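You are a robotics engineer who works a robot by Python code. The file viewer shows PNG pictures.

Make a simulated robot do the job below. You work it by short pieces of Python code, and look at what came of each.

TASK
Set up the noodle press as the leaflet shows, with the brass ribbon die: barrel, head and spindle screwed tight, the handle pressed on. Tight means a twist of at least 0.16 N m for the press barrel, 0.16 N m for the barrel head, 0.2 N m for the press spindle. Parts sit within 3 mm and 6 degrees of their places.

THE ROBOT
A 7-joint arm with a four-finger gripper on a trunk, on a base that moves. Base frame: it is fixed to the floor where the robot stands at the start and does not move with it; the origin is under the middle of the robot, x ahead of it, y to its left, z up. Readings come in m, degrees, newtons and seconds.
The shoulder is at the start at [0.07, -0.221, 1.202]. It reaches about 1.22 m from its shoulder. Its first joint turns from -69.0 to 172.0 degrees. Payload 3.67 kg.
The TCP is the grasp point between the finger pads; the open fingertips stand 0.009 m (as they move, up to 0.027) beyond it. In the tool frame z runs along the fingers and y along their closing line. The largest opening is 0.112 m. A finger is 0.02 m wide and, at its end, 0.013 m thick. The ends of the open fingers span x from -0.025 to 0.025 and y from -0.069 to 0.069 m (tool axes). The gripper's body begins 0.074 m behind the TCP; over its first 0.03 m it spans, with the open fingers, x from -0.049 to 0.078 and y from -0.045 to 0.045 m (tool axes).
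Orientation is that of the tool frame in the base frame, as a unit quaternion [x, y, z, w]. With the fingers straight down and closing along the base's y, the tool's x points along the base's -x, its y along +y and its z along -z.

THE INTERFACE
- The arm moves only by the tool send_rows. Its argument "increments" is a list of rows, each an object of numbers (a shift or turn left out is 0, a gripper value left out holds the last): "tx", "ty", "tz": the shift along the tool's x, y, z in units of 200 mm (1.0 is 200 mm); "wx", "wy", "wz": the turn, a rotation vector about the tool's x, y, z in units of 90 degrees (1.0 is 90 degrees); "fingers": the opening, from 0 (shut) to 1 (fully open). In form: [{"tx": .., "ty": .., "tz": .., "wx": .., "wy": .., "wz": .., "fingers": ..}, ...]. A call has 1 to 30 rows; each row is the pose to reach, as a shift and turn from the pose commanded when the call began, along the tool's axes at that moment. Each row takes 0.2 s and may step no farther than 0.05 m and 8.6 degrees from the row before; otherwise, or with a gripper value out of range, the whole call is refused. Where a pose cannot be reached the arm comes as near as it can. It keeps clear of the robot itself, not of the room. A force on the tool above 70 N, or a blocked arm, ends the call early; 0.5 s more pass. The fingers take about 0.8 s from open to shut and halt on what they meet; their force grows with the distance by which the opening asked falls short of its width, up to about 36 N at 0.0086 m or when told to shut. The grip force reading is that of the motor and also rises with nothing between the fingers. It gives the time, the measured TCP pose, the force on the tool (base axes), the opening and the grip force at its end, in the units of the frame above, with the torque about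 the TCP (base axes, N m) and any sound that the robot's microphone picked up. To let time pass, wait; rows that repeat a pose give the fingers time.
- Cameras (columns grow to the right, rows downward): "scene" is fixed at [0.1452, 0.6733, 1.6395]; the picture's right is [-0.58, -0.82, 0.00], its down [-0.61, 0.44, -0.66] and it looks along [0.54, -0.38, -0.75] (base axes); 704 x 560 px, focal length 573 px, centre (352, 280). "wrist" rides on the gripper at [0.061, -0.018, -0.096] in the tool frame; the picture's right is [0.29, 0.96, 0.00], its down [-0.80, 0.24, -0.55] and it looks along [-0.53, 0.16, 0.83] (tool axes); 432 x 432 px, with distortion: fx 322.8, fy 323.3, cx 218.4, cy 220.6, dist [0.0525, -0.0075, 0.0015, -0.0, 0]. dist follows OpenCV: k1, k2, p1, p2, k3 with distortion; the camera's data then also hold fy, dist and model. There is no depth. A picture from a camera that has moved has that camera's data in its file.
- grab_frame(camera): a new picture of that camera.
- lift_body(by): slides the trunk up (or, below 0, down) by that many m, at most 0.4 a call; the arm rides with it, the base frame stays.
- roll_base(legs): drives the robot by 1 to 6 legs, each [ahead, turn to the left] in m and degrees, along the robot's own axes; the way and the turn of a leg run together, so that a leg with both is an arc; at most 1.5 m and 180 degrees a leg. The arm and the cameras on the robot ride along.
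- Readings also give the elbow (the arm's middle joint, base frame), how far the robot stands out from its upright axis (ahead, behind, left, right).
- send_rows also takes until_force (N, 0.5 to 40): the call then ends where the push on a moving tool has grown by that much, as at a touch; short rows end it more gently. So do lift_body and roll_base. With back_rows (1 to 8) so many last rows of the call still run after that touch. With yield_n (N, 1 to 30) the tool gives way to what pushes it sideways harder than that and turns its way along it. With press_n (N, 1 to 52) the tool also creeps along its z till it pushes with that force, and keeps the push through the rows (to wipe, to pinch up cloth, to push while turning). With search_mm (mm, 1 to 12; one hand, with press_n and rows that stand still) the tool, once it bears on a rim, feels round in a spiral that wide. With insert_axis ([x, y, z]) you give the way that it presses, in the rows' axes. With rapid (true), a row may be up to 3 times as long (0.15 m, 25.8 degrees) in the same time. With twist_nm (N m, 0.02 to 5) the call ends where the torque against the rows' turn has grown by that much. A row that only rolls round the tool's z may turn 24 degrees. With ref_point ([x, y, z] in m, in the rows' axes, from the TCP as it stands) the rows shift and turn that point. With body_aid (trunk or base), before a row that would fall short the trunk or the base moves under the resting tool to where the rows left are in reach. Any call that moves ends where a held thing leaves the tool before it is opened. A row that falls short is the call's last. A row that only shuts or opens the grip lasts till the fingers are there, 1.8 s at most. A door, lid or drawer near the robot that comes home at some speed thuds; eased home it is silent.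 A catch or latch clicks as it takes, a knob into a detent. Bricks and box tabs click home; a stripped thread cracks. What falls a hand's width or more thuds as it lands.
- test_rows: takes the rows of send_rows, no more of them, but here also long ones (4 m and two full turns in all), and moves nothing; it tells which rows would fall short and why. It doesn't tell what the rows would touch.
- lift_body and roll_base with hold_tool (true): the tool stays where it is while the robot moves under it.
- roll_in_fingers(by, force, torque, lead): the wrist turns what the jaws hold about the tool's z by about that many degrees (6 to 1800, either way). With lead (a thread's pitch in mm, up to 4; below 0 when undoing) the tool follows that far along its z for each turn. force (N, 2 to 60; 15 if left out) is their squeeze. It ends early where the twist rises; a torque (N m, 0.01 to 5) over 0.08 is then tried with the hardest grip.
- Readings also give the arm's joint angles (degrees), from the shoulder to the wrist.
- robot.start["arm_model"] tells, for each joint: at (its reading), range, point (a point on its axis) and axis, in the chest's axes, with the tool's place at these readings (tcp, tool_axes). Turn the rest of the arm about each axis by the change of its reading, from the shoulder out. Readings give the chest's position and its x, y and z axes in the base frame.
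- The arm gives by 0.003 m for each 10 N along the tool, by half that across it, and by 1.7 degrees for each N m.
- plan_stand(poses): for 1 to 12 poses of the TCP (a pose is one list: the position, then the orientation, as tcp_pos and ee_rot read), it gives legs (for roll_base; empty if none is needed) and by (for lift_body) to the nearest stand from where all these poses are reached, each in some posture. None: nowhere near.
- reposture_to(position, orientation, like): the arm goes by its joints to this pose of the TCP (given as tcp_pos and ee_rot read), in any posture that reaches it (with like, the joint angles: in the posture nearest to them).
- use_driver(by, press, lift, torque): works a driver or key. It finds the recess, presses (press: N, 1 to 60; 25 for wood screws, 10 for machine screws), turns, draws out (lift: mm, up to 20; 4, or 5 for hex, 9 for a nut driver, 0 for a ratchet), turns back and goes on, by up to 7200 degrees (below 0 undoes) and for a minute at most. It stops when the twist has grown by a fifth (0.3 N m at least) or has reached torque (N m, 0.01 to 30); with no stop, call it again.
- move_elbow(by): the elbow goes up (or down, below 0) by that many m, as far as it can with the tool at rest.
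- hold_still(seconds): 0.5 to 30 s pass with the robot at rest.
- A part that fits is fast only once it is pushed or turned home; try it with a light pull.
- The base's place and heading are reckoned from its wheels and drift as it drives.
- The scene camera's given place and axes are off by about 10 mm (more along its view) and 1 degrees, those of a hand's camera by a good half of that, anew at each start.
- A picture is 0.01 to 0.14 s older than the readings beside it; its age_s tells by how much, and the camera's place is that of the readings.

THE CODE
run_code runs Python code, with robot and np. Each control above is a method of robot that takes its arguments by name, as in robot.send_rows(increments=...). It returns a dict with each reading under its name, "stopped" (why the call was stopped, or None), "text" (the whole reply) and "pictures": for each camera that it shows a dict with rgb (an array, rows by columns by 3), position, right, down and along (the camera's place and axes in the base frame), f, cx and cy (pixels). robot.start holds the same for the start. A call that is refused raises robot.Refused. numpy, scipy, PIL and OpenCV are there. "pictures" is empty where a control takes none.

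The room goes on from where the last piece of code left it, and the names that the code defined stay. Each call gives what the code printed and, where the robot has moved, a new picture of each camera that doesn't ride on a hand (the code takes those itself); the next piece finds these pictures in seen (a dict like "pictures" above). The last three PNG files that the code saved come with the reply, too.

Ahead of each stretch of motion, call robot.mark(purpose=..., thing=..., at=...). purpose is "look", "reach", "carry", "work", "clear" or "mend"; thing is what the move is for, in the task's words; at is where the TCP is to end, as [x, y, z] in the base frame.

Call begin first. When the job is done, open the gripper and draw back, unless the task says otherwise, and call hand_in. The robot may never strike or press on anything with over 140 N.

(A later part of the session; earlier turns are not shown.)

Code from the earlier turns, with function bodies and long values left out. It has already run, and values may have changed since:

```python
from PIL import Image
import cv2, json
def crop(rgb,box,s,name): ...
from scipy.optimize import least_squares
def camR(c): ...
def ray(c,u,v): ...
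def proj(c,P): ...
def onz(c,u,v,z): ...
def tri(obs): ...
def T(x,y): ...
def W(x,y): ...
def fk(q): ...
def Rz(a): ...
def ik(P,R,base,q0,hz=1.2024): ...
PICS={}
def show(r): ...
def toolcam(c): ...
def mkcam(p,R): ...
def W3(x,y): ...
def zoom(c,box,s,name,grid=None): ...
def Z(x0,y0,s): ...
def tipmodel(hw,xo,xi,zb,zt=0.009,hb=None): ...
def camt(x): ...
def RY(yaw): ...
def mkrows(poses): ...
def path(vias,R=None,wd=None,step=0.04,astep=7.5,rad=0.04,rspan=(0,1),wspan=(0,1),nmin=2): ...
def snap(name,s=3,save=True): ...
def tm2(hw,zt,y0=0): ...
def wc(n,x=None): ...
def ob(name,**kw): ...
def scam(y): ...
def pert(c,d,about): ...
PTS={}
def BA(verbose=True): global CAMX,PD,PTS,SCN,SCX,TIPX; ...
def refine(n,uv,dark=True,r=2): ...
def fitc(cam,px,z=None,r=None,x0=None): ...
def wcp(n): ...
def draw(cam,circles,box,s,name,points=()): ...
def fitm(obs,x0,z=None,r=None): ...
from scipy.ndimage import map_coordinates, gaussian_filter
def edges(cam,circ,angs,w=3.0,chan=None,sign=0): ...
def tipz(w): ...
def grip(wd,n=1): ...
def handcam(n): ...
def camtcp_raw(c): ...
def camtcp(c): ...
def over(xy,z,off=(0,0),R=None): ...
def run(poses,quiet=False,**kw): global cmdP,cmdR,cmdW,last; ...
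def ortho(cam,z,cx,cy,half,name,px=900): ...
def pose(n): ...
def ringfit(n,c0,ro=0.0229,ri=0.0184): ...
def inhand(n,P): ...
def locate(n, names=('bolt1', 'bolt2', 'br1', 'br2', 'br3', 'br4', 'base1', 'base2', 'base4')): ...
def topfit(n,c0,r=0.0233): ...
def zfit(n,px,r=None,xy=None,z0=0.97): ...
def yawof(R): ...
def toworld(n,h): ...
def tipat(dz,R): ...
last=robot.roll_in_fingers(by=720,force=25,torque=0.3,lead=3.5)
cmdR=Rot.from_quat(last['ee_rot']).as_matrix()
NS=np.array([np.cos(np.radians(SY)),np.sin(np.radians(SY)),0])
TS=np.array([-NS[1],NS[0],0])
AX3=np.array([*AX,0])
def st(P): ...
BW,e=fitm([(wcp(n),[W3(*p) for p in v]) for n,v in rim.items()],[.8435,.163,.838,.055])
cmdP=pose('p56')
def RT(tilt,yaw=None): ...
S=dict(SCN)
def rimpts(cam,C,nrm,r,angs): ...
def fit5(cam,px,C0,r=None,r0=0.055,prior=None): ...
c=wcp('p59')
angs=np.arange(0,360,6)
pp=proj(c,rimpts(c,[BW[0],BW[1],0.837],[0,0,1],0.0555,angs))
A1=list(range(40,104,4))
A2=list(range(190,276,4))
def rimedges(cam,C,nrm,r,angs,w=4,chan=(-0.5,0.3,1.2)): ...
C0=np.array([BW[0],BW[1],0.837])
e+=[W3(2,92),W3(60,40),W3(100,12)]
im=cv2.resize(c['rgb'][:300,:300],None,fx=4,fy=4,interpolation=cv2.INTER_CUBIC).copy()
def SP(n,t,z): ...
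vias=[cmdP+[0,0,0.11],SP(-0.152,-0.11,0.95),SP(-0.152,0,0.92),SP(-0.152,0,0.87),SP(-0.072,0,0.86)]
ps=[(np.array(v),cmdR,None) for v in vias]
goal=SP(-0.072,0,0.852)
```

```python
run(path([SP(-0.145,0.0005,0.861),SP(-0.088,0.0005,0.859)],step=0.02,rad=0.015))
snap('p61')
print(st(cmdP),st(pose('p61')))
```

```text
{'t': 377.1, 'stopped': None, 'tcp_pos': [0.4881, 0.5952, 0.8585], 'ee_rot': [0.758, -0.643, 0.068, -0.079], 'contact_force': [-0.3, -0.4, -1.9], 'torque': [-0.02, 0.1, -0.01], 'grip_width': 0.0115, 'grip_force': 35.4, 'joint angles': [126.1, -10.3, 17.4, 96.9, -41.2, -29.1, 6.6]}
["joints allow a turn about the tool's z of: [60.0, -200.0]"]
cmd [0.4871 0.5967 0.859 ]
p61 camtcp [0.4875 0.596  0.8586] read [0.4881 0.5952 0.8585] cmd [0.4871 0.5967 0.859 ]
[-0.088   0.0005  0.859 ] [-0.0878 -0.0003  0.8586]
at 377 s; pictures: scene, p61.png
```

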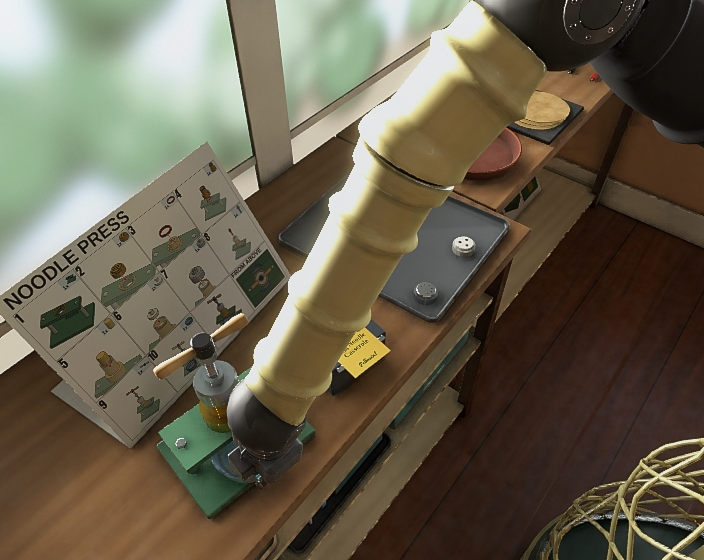

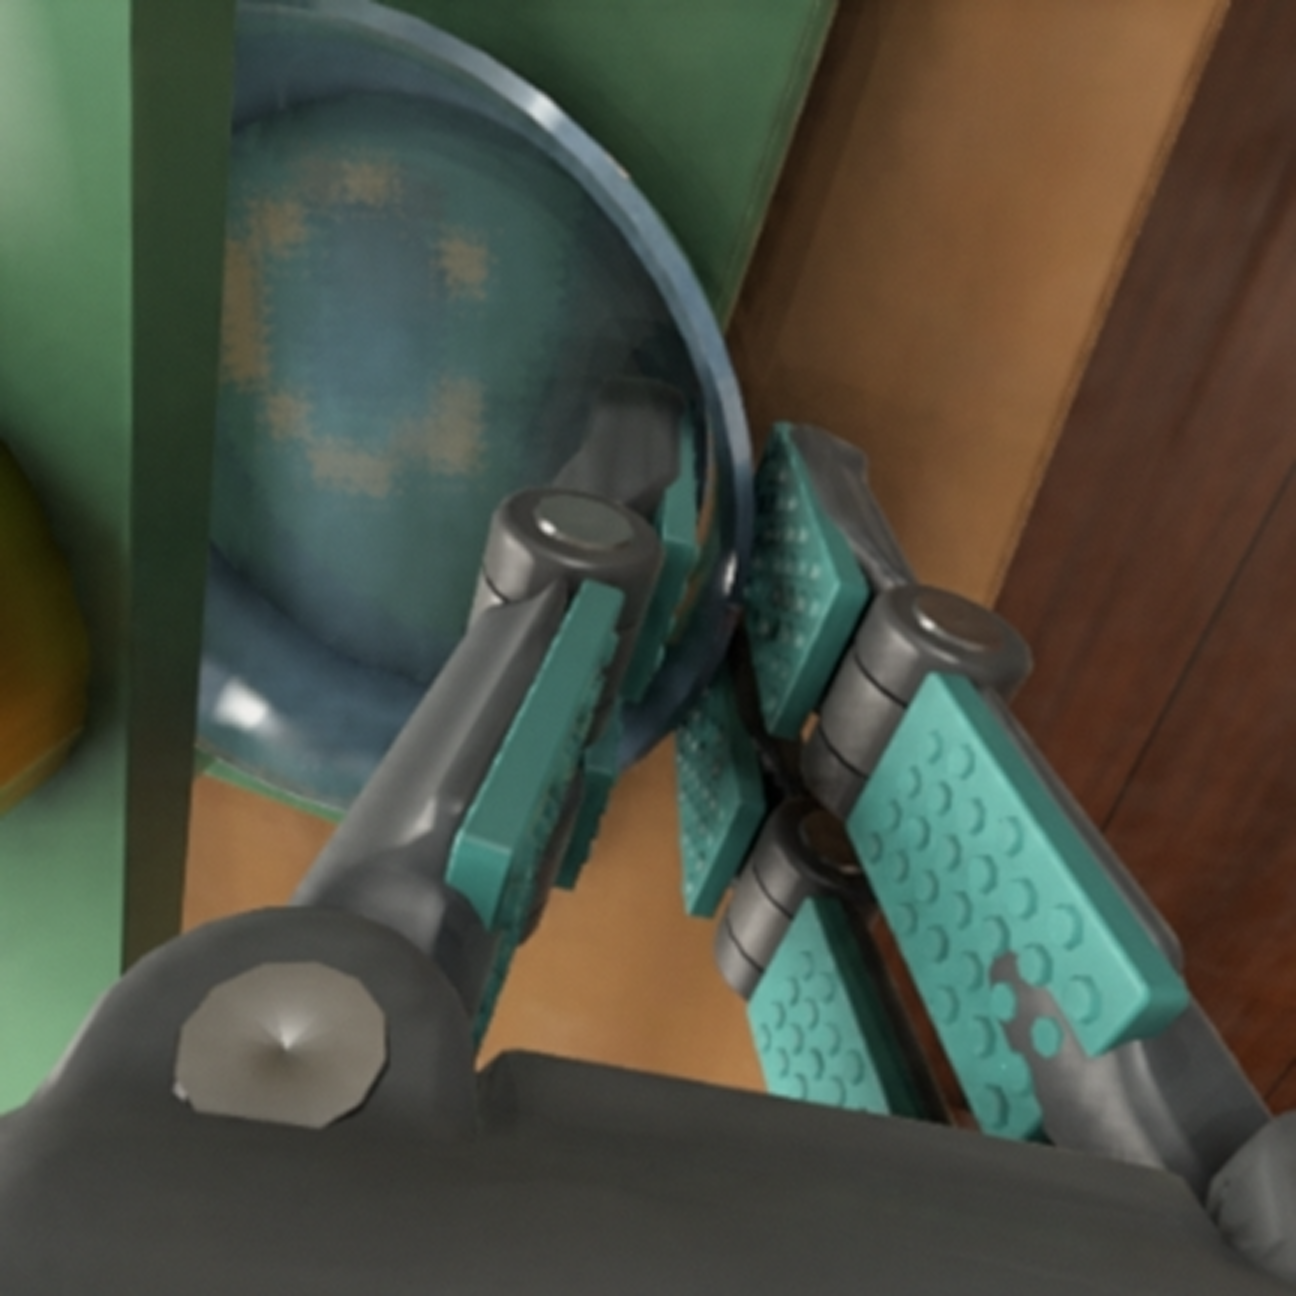

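```python
c=wcp('p61')
for uv,z in [((130,10),0.896),((127,500),0.896),((121,960),0.896),((237,10),0.886),((212,500),0.886),((182,920),0.886),((836,0),0.803),((822,10),0.8103),((728,310),0.8103),((205,775),0.8103),((335,822),0.8103)]:
    print(uv,st(onz(c,*W3(*uv),z)).round(4))
S=dict(SCN); S['rgb']=seen['scene']['rgb']
Cb=pose('p61')+0.0514*NS-0.0008*TS+[0,0,-0.0078]
print(st(Cb))
draw(S,[(Cb[0],Cb[1],Cb[2],0.0554)],np.array([150,400,330,530]),7,'d.png',points=[PTS[k] for k in ('base1','br1','bolt1')])
```

```text
(130, 10) [-0.0394 -0.0545  0.896 ]
(127, 500) [-0.0388 -0.0193  0.896 ]
(121, 960) [-0.0386  0.0407  0.896 ]
(237, 10) [-0.0405 -0.0555  0.886 ]
(212, 500) [-0.0402 -0.016   0.886 ]
(182, 920) [-0.0395  0.0442  0.886 ]
(836, 0) [-0.0756 -0.0721  0.803 ]
(822, 10) [-0.0747 -0.0704  0.8103]
(728, 310) [-0.0754 -0.0323  0.8103]
(205, 775) [0.0027 0.1004 0.8103]
(335, 822) [-0.0281  0.1001  0.8103]
[-0.0364 -0.0011  0.8508]
at 377 s; pictures: d.png
```

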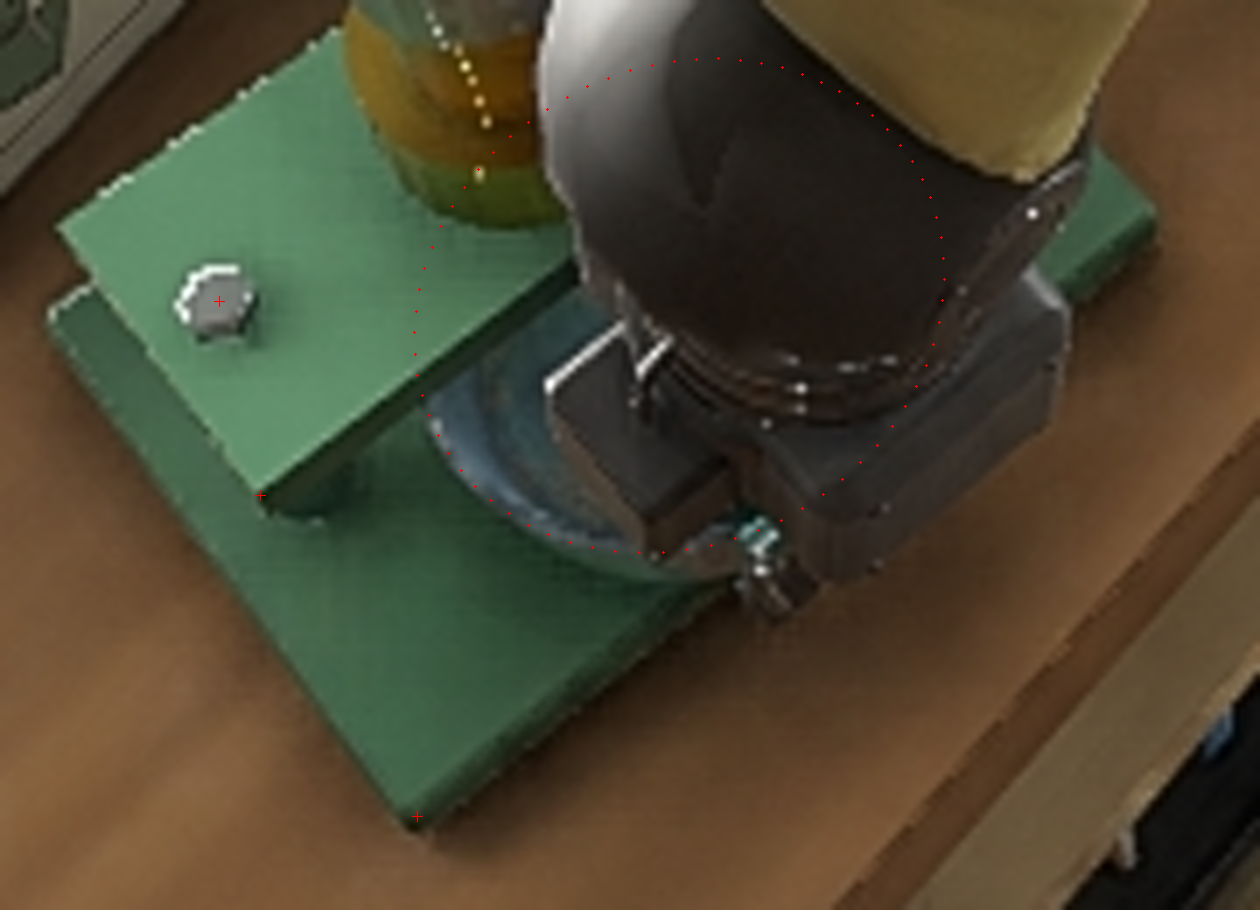

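```python
run(path([SP(-0.076,0.001,0.857),SP(-0.076,0.001,0.847)],step=0.004,rad=0.005),until_force=3)
snap('p62')
print(st(cmdP),st(pose('p62')))
```

```text
{'t': 378.9, 'stopped': "stopped in row 6: the force on the tool changed by as much as was asked; the commanded pose now lies on the row's line, as far along as the tool got", 'tcp_pos': [0.4986, 0.5983, 0.854], 'ee_rot': [0.758, -0.643, 0.068, -0.08], 'contact_force': [0.1, -0.1, -1.1], 'torque': [0.0, 0.09, -0.02], 'grip_width': 0.0115, 'grip_force': 35.6, 'joint angles': [125.1, -9.7, 16.9, 95.6, -41.3, -29.3, 5.7]}
["joints allow a turn about the tool's z of: [70.0, -190.0]", "stopped in row 6: the force on the tool changed by as much as was asked; the commanded pose now lies on the row's line, as far along as the tool got"]
cmd [0.4984 0.5991 0.854 ]
p62 camtcp [0.4988 0.5993 0.8542] read [0.4986 0.5983 0.854 ] cmd [0.4984 0.5991 0.854 ]
[-0.0764  0.001   0.854 ] [-0.076   0.0011  0.8542]
at 379 s; pictures: scene, p62.png
```

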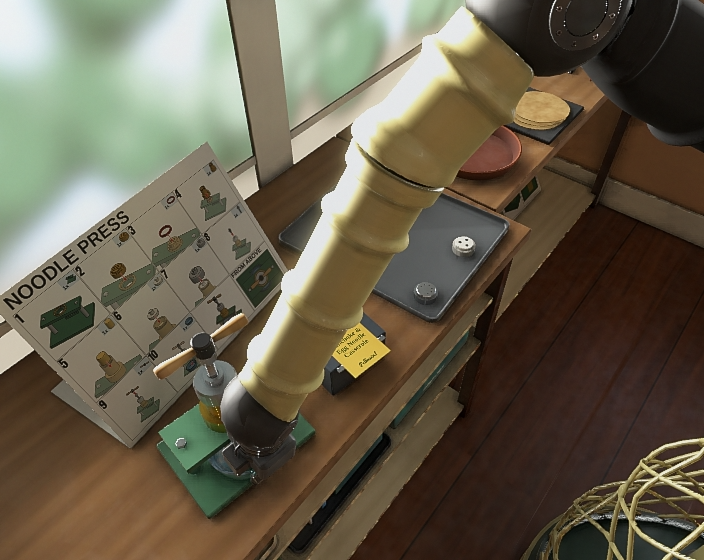

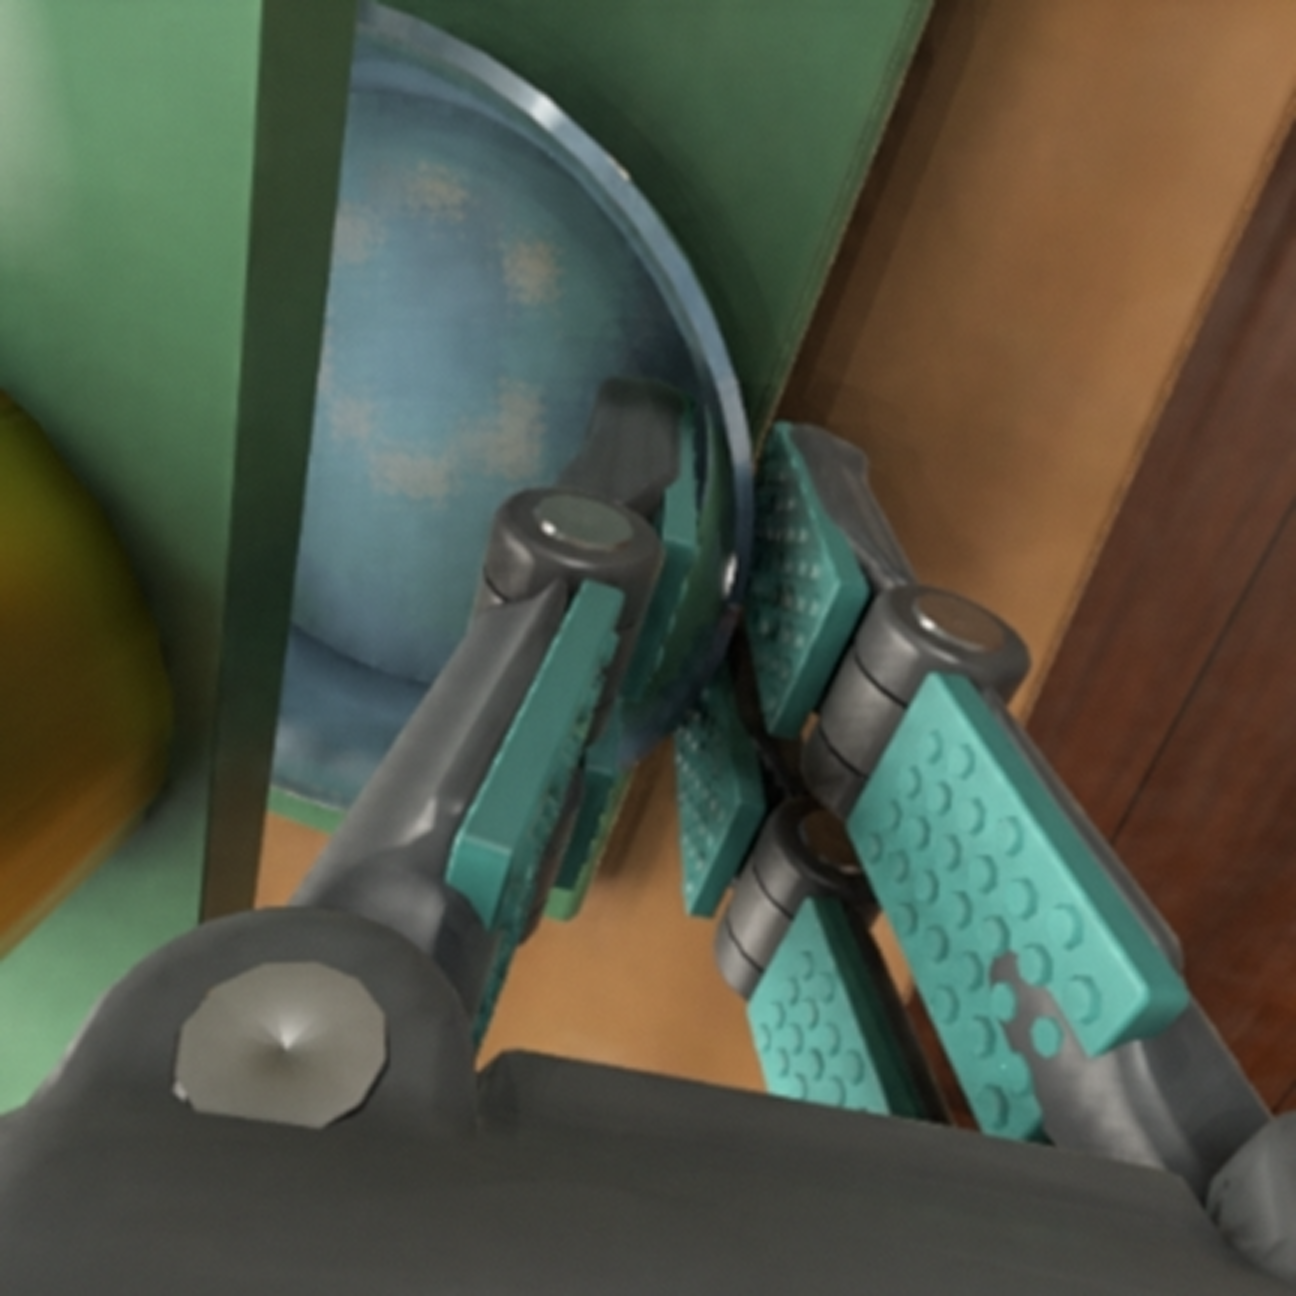

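```python
c=wcp('p62'); P0,Rt=camtcp(PICS['p62'])
def onx(uv,xt):
    o,d=ray(c,*W3(*uv)); ot=Rt.T@(o-P0); dt=Rt.T@d; s=(xt-ot[0])/dt[0]; return ot+s*dt
for nm,uv in [('tip out',(606,382)),('tip in',(692,398)),('dist back',(585,440)),('knuckle c',(583,520)),('knuckle out',(495,515)),('prox',(470,640)),('prox',(400,740)),('prox',(340,830)),('prox',(295,900)),('base',(200,925)),('base',(110,990)),('base c',(285,1045)),('base',(50,1085)),('body',(2,1110)),('otip in',(778,426)),('otip out',(865,452))]:
    for xt in (0.025,):
        q=onx(uv,xt); print(nm,q.round(4),st(P0+Rt@q).round(4))
for uv,z in [((261,10),0.896),((230,500),0.896),((199,915),0.896),((357,10),0.886),((303,500),0.886),((255,900),0.886),((920,10),0.8103),((770,410),0.8103),((270,810),0.8103),((570,918),0.8103)]:
    print(uv,st(onz(c,*W3(*uv),z)).round(4))
print(last['text'])
```

```text
tip out [ 0.025  -0.018   0.0223] [-0.0537 -0.0238  0.8361]
tip in [ 0.025  -0.0062  0.0261] [-0.0644 -0.0239  0.8299]
dist back [ 0.025  -0.0195  0.0007] [-0.0568 -0.0238  0.8575]
knuckle c [ 0.025  -0.0185 -0.019 ] [-0.0619 -0.0238  0.8767]
knuckle out [ 0.025  -0.0263 -0.0228] [-0.055  -0.0238  0.882 ]
prox [ 0.025  -0.0253 -0.0432] [-0.0602 -0.0238  0.9017]
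prox [ 0.025  -0.0276 -0.0556] [-0.0606 -0.0238  0.9143]
prox [ 0.025  -0.029  -0.0638] [-0.061  -0.0238  0.9226]
prox [ 0.025  -0.0298 -0.0688] [-0.0613 -0.0238  0.9277]
base [ 0.025  -0.0333 -0.0712] [-0.0583 -0.0238  0.9308]
base [ 0.025  -0.0354 -0.0752] [-0.0571 -0.0238  0.9351]
base c [ 0.025  -0.0279 -0.0764] [-0.0647 -0.0238  0.9347]
base [ 0.025  -0.0356 -0.0795] [-0.0578 -0.0238  0.9393]
body [ 0.025  -0.0366 -0.0806] [-0.0571 -0.0238  0.9407]
otip in [0.025 0.006 0.025] [-0.0766 -0.0239  0.8284]
otip out [0.025  0.0187 0.0248] [-0.089  -0.0239  0.826 ]
(261, 10) [-0.0388 -0.0564  0.896 ]
(230, 500) [-0.0384 -0.0243  0.896 ]
(199, 915) [-0.0382  0.0237  0.896 ]
(357, 10) [-0.0397 -0.0573  0.886 ]
(303, 500) [-0.0393 -0.0207  0.886 ]
(255, 900) [-0.039   0.0315  0.886 ]
(920, 10) [-0.0747 -0.0721  0.8103]
(770, 410) [-0.0748 -0.0203  0.8103]
(270, 810) [-0.0031  0.1003  0.8103]
(570, 918) [-0.073   0.0989  0.8103]
t: 378.9
tcp_pos: [0.4986, 0.5983, 0.854]
ee_rot: [0.758, -0.643, 0.068, -0.08]
contact_force: [0.1, -0.1, -1.1]
torque: [0.0, 0.09, -0.02]
grip_width: 0.0115
grip_force: 35.6
joint angles: [125.1, -9.7, 16.9, 95.6, -41.3, -29.3, 5.7]
elbow: [0.4132, 0.3241, 1.4673]
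joints allow a turn about the tool's z of: [70.0, -190.0]
trunk travel left (down, up): [-0.65, 0.19]
robot x, y, heading: [-0.0023, 0.0001, 51.6]
stands out: [0.815, 0.28, 0.3, 0.3]
chest position: [0.0003, -0.0006, 1.2016]
chest axes: [[0.6218, 0.7832, -0.0002], [-0.7832, 0.6218, 0.0002], [0.0002, 0.0, 1.0]]
stopped in row 6: the force on the tool changed by as much as was asked; the commanded pose now lies on the row's line, as far along as the tool got
at 379 s; pictures: none, as the robot has not moved
```

```python
R22=RT(22)
print(robot.test_rows(increments=mkrows([(SP(-0.11,0.0,0.879),R22,None),(SP(-0.108,0.0,0.849),R22,None),(SP(-0.07,0.0,0.849),R22,None)]))['text'])
robot.mark(purpose='clear',thing='bowl',at=[float(v) for v in SP(-0.0815,0.001,0.879)])
run(grip(0.021),quiet=True); print(last['grip_width'],last['contact_force'],last['tcp_pos'])
snap('p63')
```

```text
every row is in reach
0.0213 [-0.2, -0.3, 0.0] [0.4986, 0.5978, 0.8543]
p63 camtcp [0.4988 0.5989 0.8544] read [0.4986 0.5978 0.8543] cmd [0.4984 0.5991 0.854 ]
at 380 s; pictures: scene, p63.png
```

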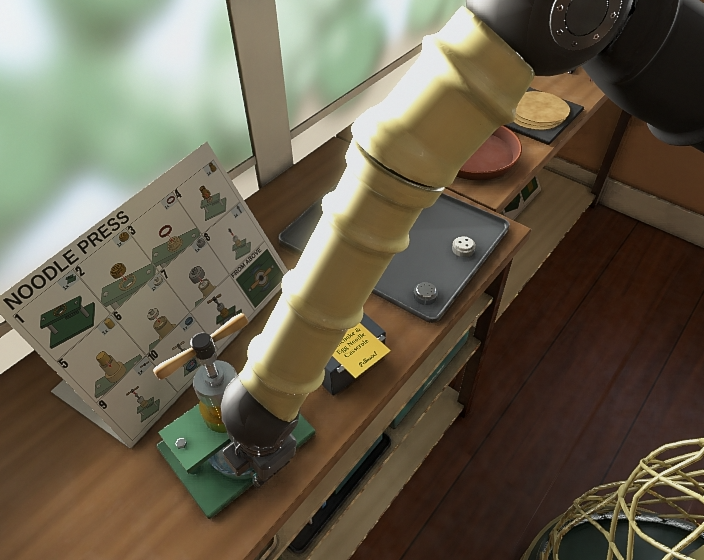

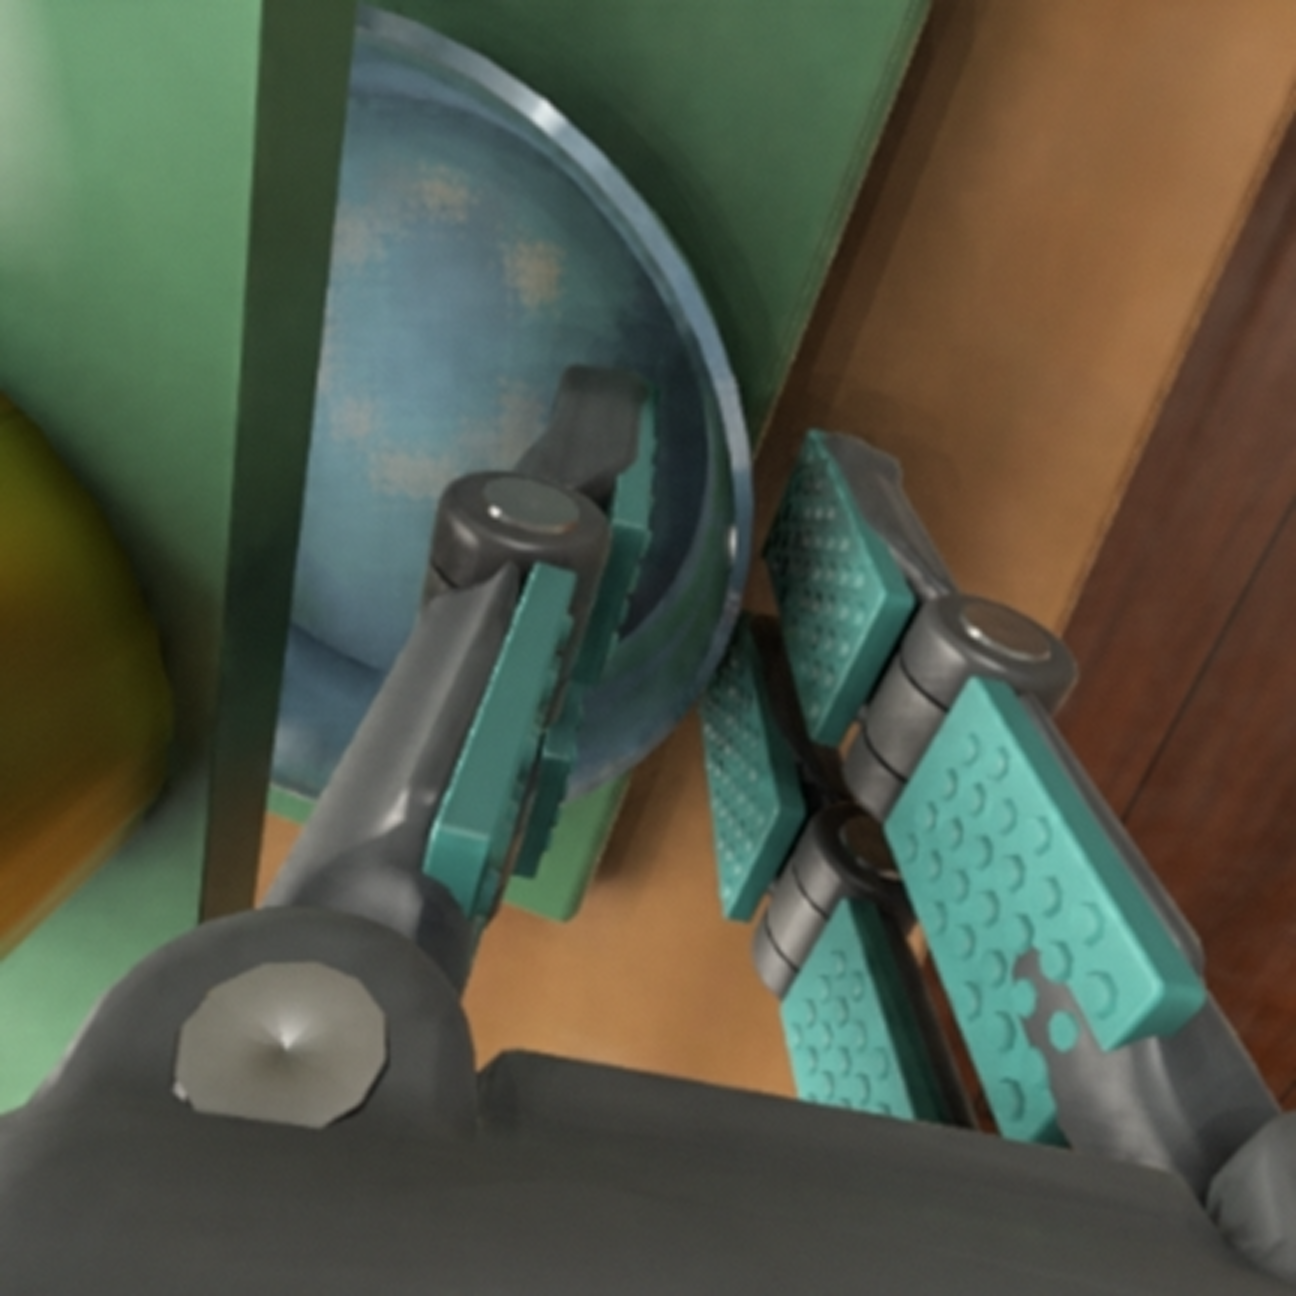

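```python
robot.mark(purpose='reach',thing='bowl',at=[float(v) for v in SP(-0.108,0.0005,0.851)])
run(path([SP(-0.0822,0.001,0.882),SP(-0.112,0.0005,0.882),SP(-0.108,0.0005,0.851)],R=R22,wd=0.003,step=0.012,rad=0.012,rspan=(0.3,0.8),wspan=(0.42,1)))
snap('p64')
print(st(cmdP),st(pose('p64')))
```

```text
{'t': 382.9, 'stopped': None, 'tcp_pos': [0.4683, 0.5923, 0.8506], 'ee_rot': [0.748, -0.636, 0.123, -0.147], 'contact_force': [-2.2, -0.2, 0.6], 'torque': [0.04, 0.03, -0.01], 'grip_width': 0.0019, 'grip_force': 0.1, 'joint angles': [122.4, -5.1, 27.5, 100.2, -76.8, -40.4, 37.9]}
["joints allow a turn about the tool's z of: [120.0, -210.0]"]
cmd [0.4674 0.5935 0.851 ]
p64 camtcp [0.468  0.5927 0.8509] read [0.4683 0.5923 0.8506] cmd [0.4674 0.5935 0.851 ]
[-0.108   0.0005  0.851 ] [-0.1075 -0.0004  0.8509]
at 383 s; pictures: scene, p64.png
```

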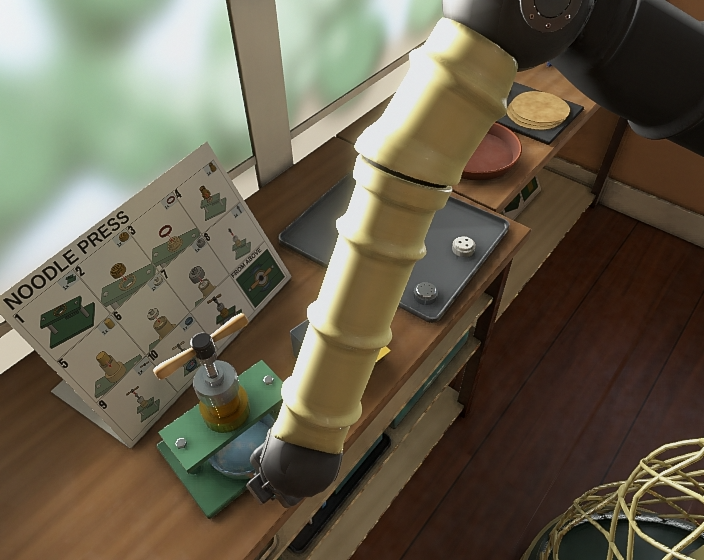

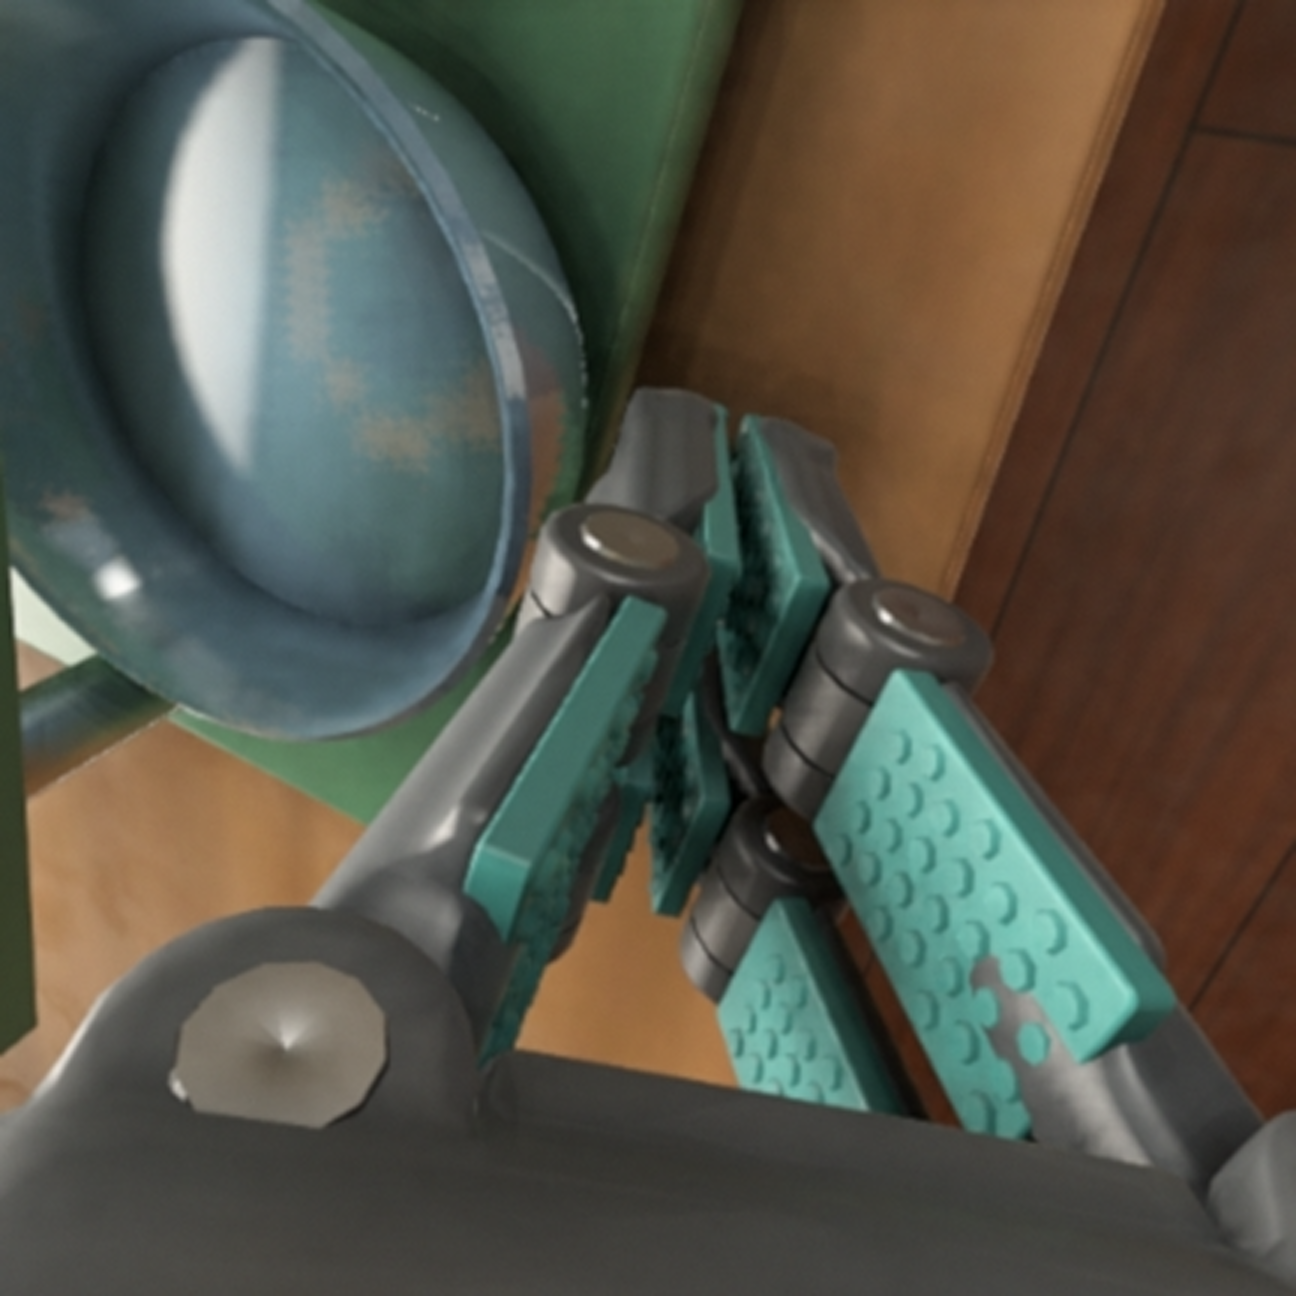

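```python
c=wcp('p64'); P0,Rt=camtcp(PICS['p64'])
S=dict(SCN); S['rgb']=seen['scene']['rgb']
pts=[W3(*p) for p in [(305,3),(360,70),(415,145),(460,215),(497,285),(520,360),(529,440),(526,520),(512,595),(480,660),(435,703),(380,730),(310,741),(250,733),(190,712),(110,660),(50,605),(15,565)]]
for z in (0.844,0.846):
    x,res=fitc(c,pts,z=z,x0=SP(-0.025,0,z)); print(st(x[:3]).round(4),x[3].round(4),res)
x,res=fitc(c,pts,r=0.0554,x0=SP(-0.025,0,0.845)); print(st(x[:3]).round(4),x[3].round(4),res)
draw(c,[tuple(x)],np.array([0,0,260,300]),4,'d.png')
draw(S,[tuple(x)],np.array([150,400,330,530]),7,'e.png',points=[PTS[k] for k in ('base1','br1','bolt1')])
for nm,uv in [('tip out',(636,390)),('dist back',(612,455)),('otip out',(835,447))]:
    q=onx(uv,0.025); print(nm,q.round(4),st(P0+Rt@q).round(4))
print('bridge corner',st(onz(c,*W3(36,1027),0.886)).round(4), 'edge',st(onz(c,*W3(3,480),0.886)).round(4))
print(robot.grab_frame(camera='wrist')['text'])
```

```text
[-0.024   0.0013  0.844 ] 0.0558 [ 0.85 -0.39 -0.8  -0.4   0.41  0.5   0.03 -0.27  0.09  0.25 -0.09 -0.32 -0.1   0.08  0.38 -0.03 -0.11 -0.09]
[-0.0258  0.      0.846 ] 0.0548 [ 0.84 -0.38 -0.79 -0.39  0.4   0.49  0.03 -0.26  0.09  0.25 -0.09 -0.32 -0.1   0.08  0.38 -0.03 -0.11 -0.09]
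[-0.0248  0.0007  0.8449] 0.0554 [ 0.84 -0.39 -0.8  -0.4   0.4   0.5   0.03 -0.26  0.09  0.25 -0.09 -0.32 -0.1   0.08  0.38 -0.03 -0.12 -0.1 ]
tip out [ 0.025  -0.0139  0.0226] [-0.086  -0.0253  0.835 ]
dist back [ 0.025  -0.0163 -0.0014] [-0.0928 -0.0254  0.8582]
otip out [0.025  0.014  0.0232] [-0.1118 -0.0253  0.824 ]
bridge corner [-0.0391  0.087   0.886 ] edge [-0.0402 -0.007   0.886 ]
taken
at 383 s; pictures: d.png, e.png
```

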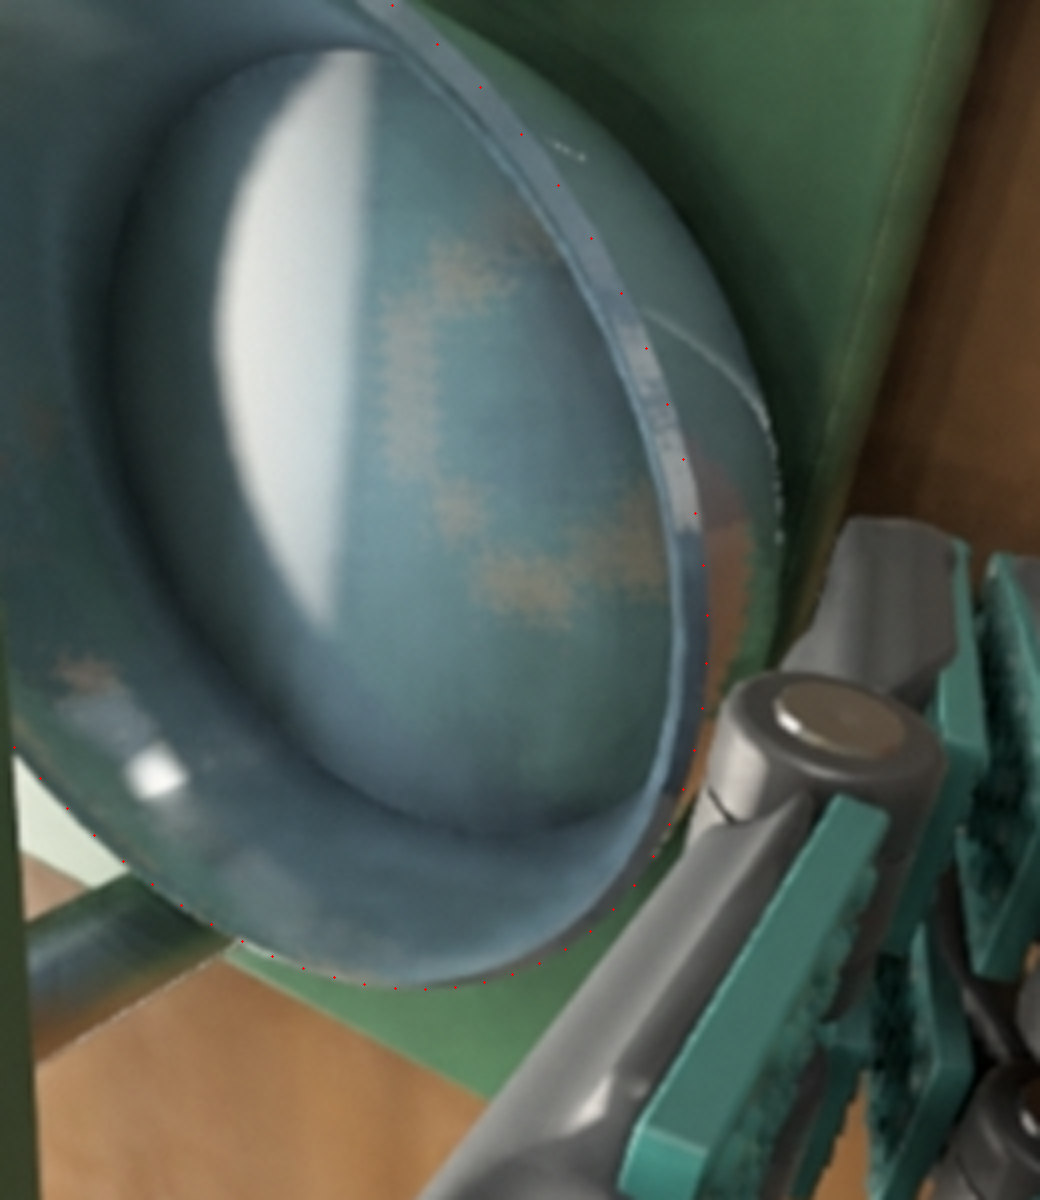

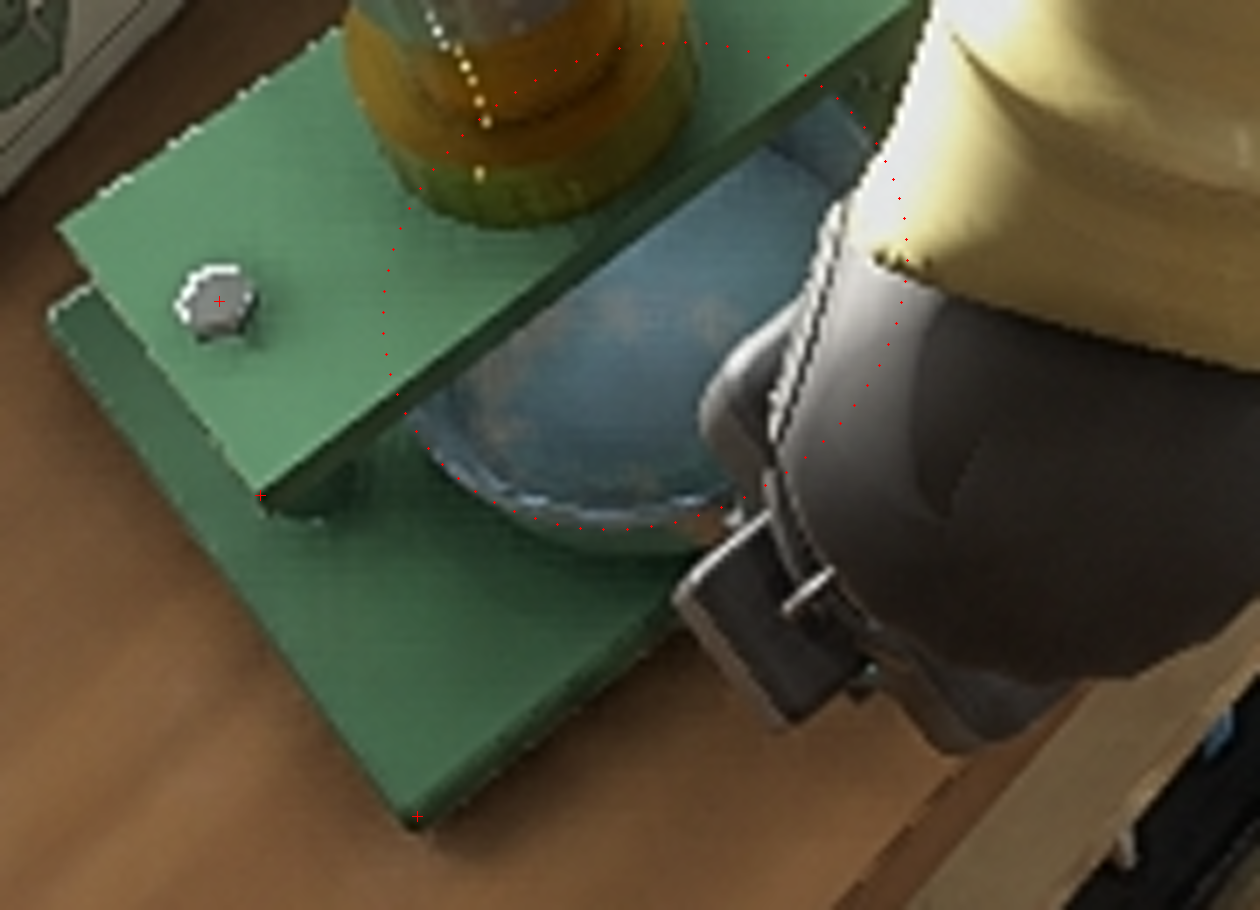

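```python
robot.mark(purpose='work',thing='bowl',at=[float(v) for v in SP(-0.0745,0.0008,0.848)])
ns=[-0.104,-0.099,-0.094,-0.089,-0.0845,-0.0805,-0.0775,-0.0755,-0.0745]
zs=[0.8495]+[0.848]*8
run([(SP(n,0.0008,z),cmdR,None) for n,z in zip(ns,zs)],until_force=5)
snap('p65')
print(st(cmdP),st(pose('p65')))
```

```text
{'t': 385.2, 'stopped': None, 'tcp_pos': [0.5007, 0.5995, 0.847], 'ee_rot': [0.748, -0.636, 0.122, -0.147], 'contact_force': [-0.5, 0.4, 0.0], 'torque': [-0.03, 0.07, -0.02], 'grip_width': 0.0019, 'grip_force': 0.0, 'joint angles': [121.2, -3.4, 26.1, 97.8, -76.3, -40.0, 34.3]}
["joints allow a turn about the tool's z of: [140.0, -200.0]"]
cmd [0.5004 0.5992 0.848 ]
p65 camtcp [0.5008 0.5998 0.8472] read [0.5007 0.5995 0.847 ] cmd [0.5004 0.5992 0.848 ]
[-0.0745  0.0008  0.848 ] [-0.074   0.0014  0.8472]
at 385 s; pictures: scene, p65.png
```

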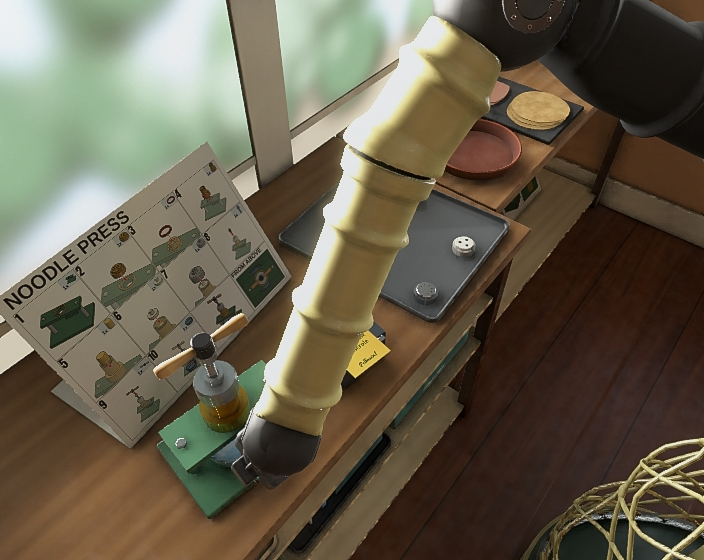

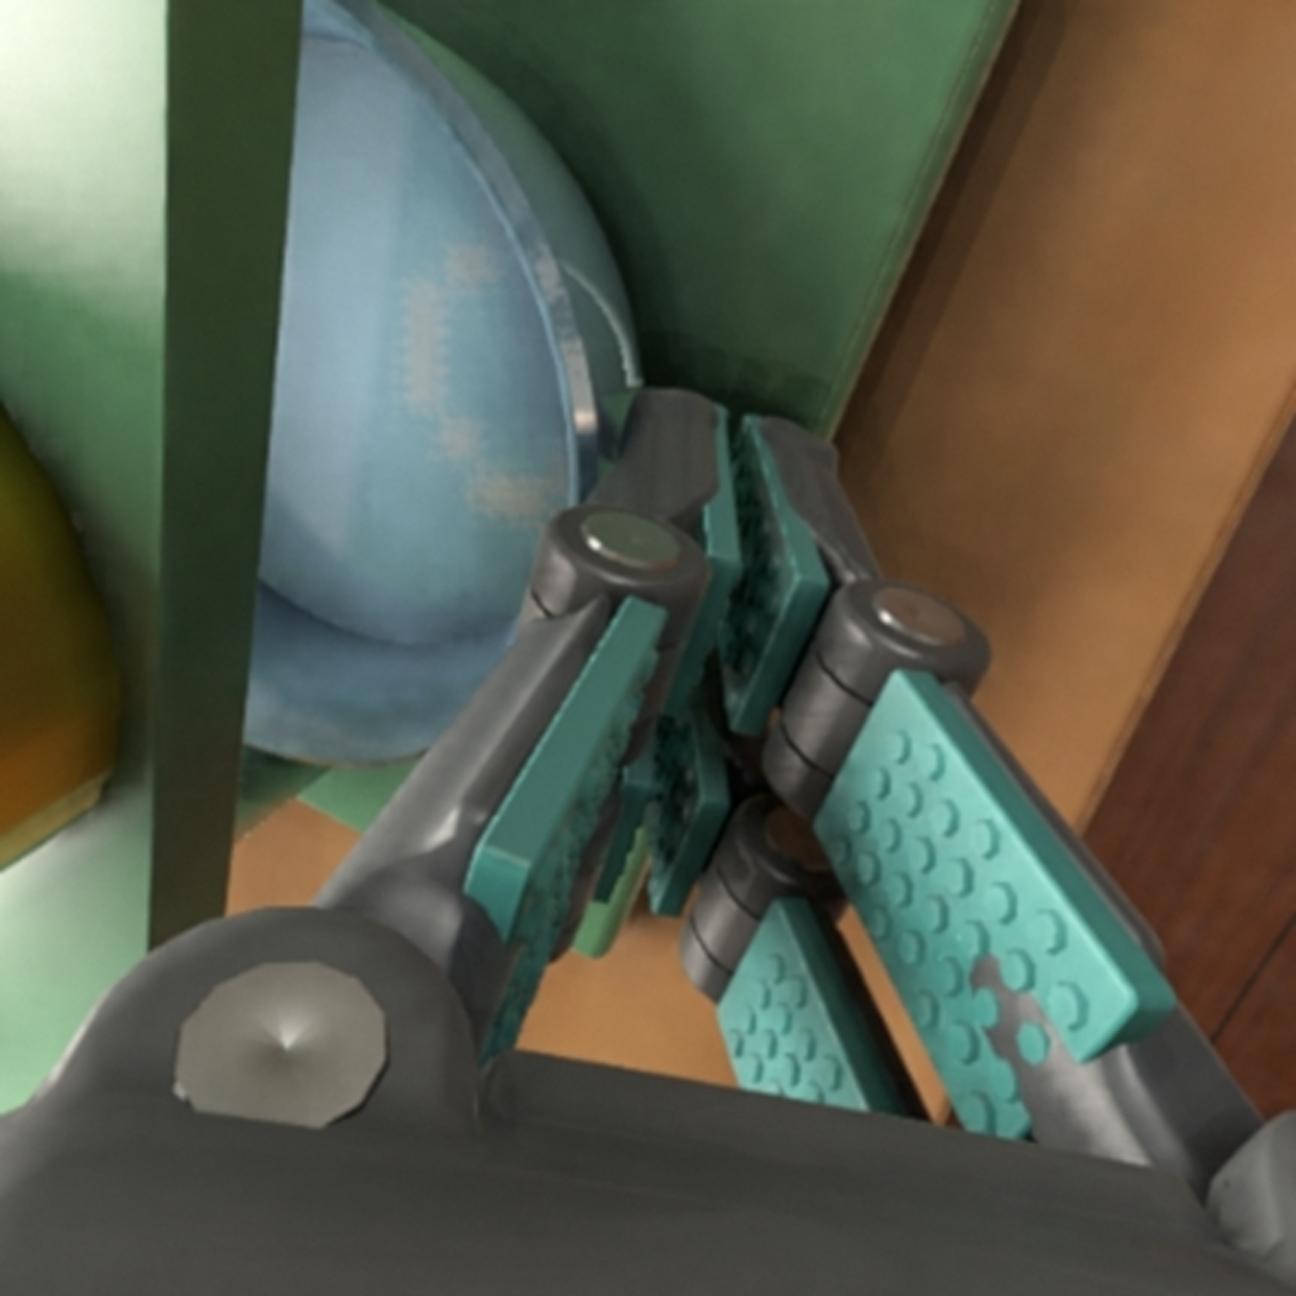

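```python
c=wcp('p65'); P0,Rt=camtcp(PICS['p65'])
S=dict(SCN); S['rgb']=seen['scene']['rgb']
pts=[W3(*p) for p in [(380,10),(435,78),(490,152),(535,222),(570,295),(592,370),(599,440),(420,755),(370,765),(320,764),(280,757),(248,746)]]
x,res=fitc(c,pts,z=0.845,r=0.0554,x0=SP(0,0,0.845)); print(st(x[:3]).round(4),x[3].round(4),res)
x2,res=fitc(c,pts,r=0.0554,x0=SP(0,0,0.845)); print(st(x2[:3]).round(4),x2[3].round(4),res)
draw(c,[tuple(x)],np.array([60,0,260,300]),4,'d.png')
draw(S,[(AX3[0],AX3[1],0.845,0.0554)],np.array([150,380,330,530]),7,'e.png',points=[PTS[k] for k in ('base1','br1','bolt1')])
for uv,z in [((167,10),0.896),((160,500),0.896),((148,945),0.896),((302,10),0.886),((266,500),0.886),((226,910),0.886),((1005,10),0.8103),((830,430),0.8103),((300,800),0.8103),((597,957),0.8103)]:
    print(uv,st(onz(c,*W3(*uv),z)).round(4))
print([ (k,st(PTS[k]).round(4)) for k in ('br1','br2','br3','br4','base1','base2','base3','base4','stopL','stopR','bolt1','bolt2')])
```

```text
[-0.0021 -0.0008  0.845 ] 0.0554 [ 0.37 -0.61 -0.67 -0.09  0.5   0.69  0.32 -0.89 -0.45 -0.01  0.45  0.54]
[-0.0021 -0.001   0.8452] 0.0554 [ 0.28 -0.67 -0.7  -0.09  0.51  0.72  0.36 -0.86 -0.45 -0.04  0.4   0.47]
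(167, 10) [-0.0393 -0.0547  0.896 ]
(160, 500) [-0.0389 -0.0222  0.896 ]
(148, 945) [-0.0387  0.0312  0.896 ]
(302, 10) [-0.0406 -0.0562  0.886 ]
(266, 500) [-0.0405 -0.0197  0.886 ]
(226, 910) [-0.0399  0.0345  0.886 ]
(1005, 10) [-0.0756 -0.0738  0.8103]
(830, 430) [-0.0757 -0.0224  0.8103]
(300, 800) [0.0029 0.1012 0.8103]
(597, 957) [-0.0727  0.1     0.8103]
[('br1', array([-0.0373,  0.0899,  0.8957])), ('br2', array([-0.0375, -0.0895,  0.896 ])), ('br3', array([ 0.0377, -0.0892,  0.896 ])), ('br4', array([0.0373, 0.0897, 0.8961])), ('base1', array([-0.0725,  0.0975,  0.8103])), ('base2', array([-0.0724, -0.0982,  0.8101])), ('base3', array([0.0738, 0.0982, 0.8121])), ('base4', array([ 0.0736, -0.0976,  0.811 ])), ('stopL', array([0.0549, 0.0293, 0.8205])), ('stopR', array([ 0.0555, -0.0286,  0.8215])), ('bolt1', array([0.    , 0.0749, 0.9004])), ('bolt2', array([ 0.    , -0.0749,  0.9001]))]
at 385 s; pictures: d.png, e.png
```

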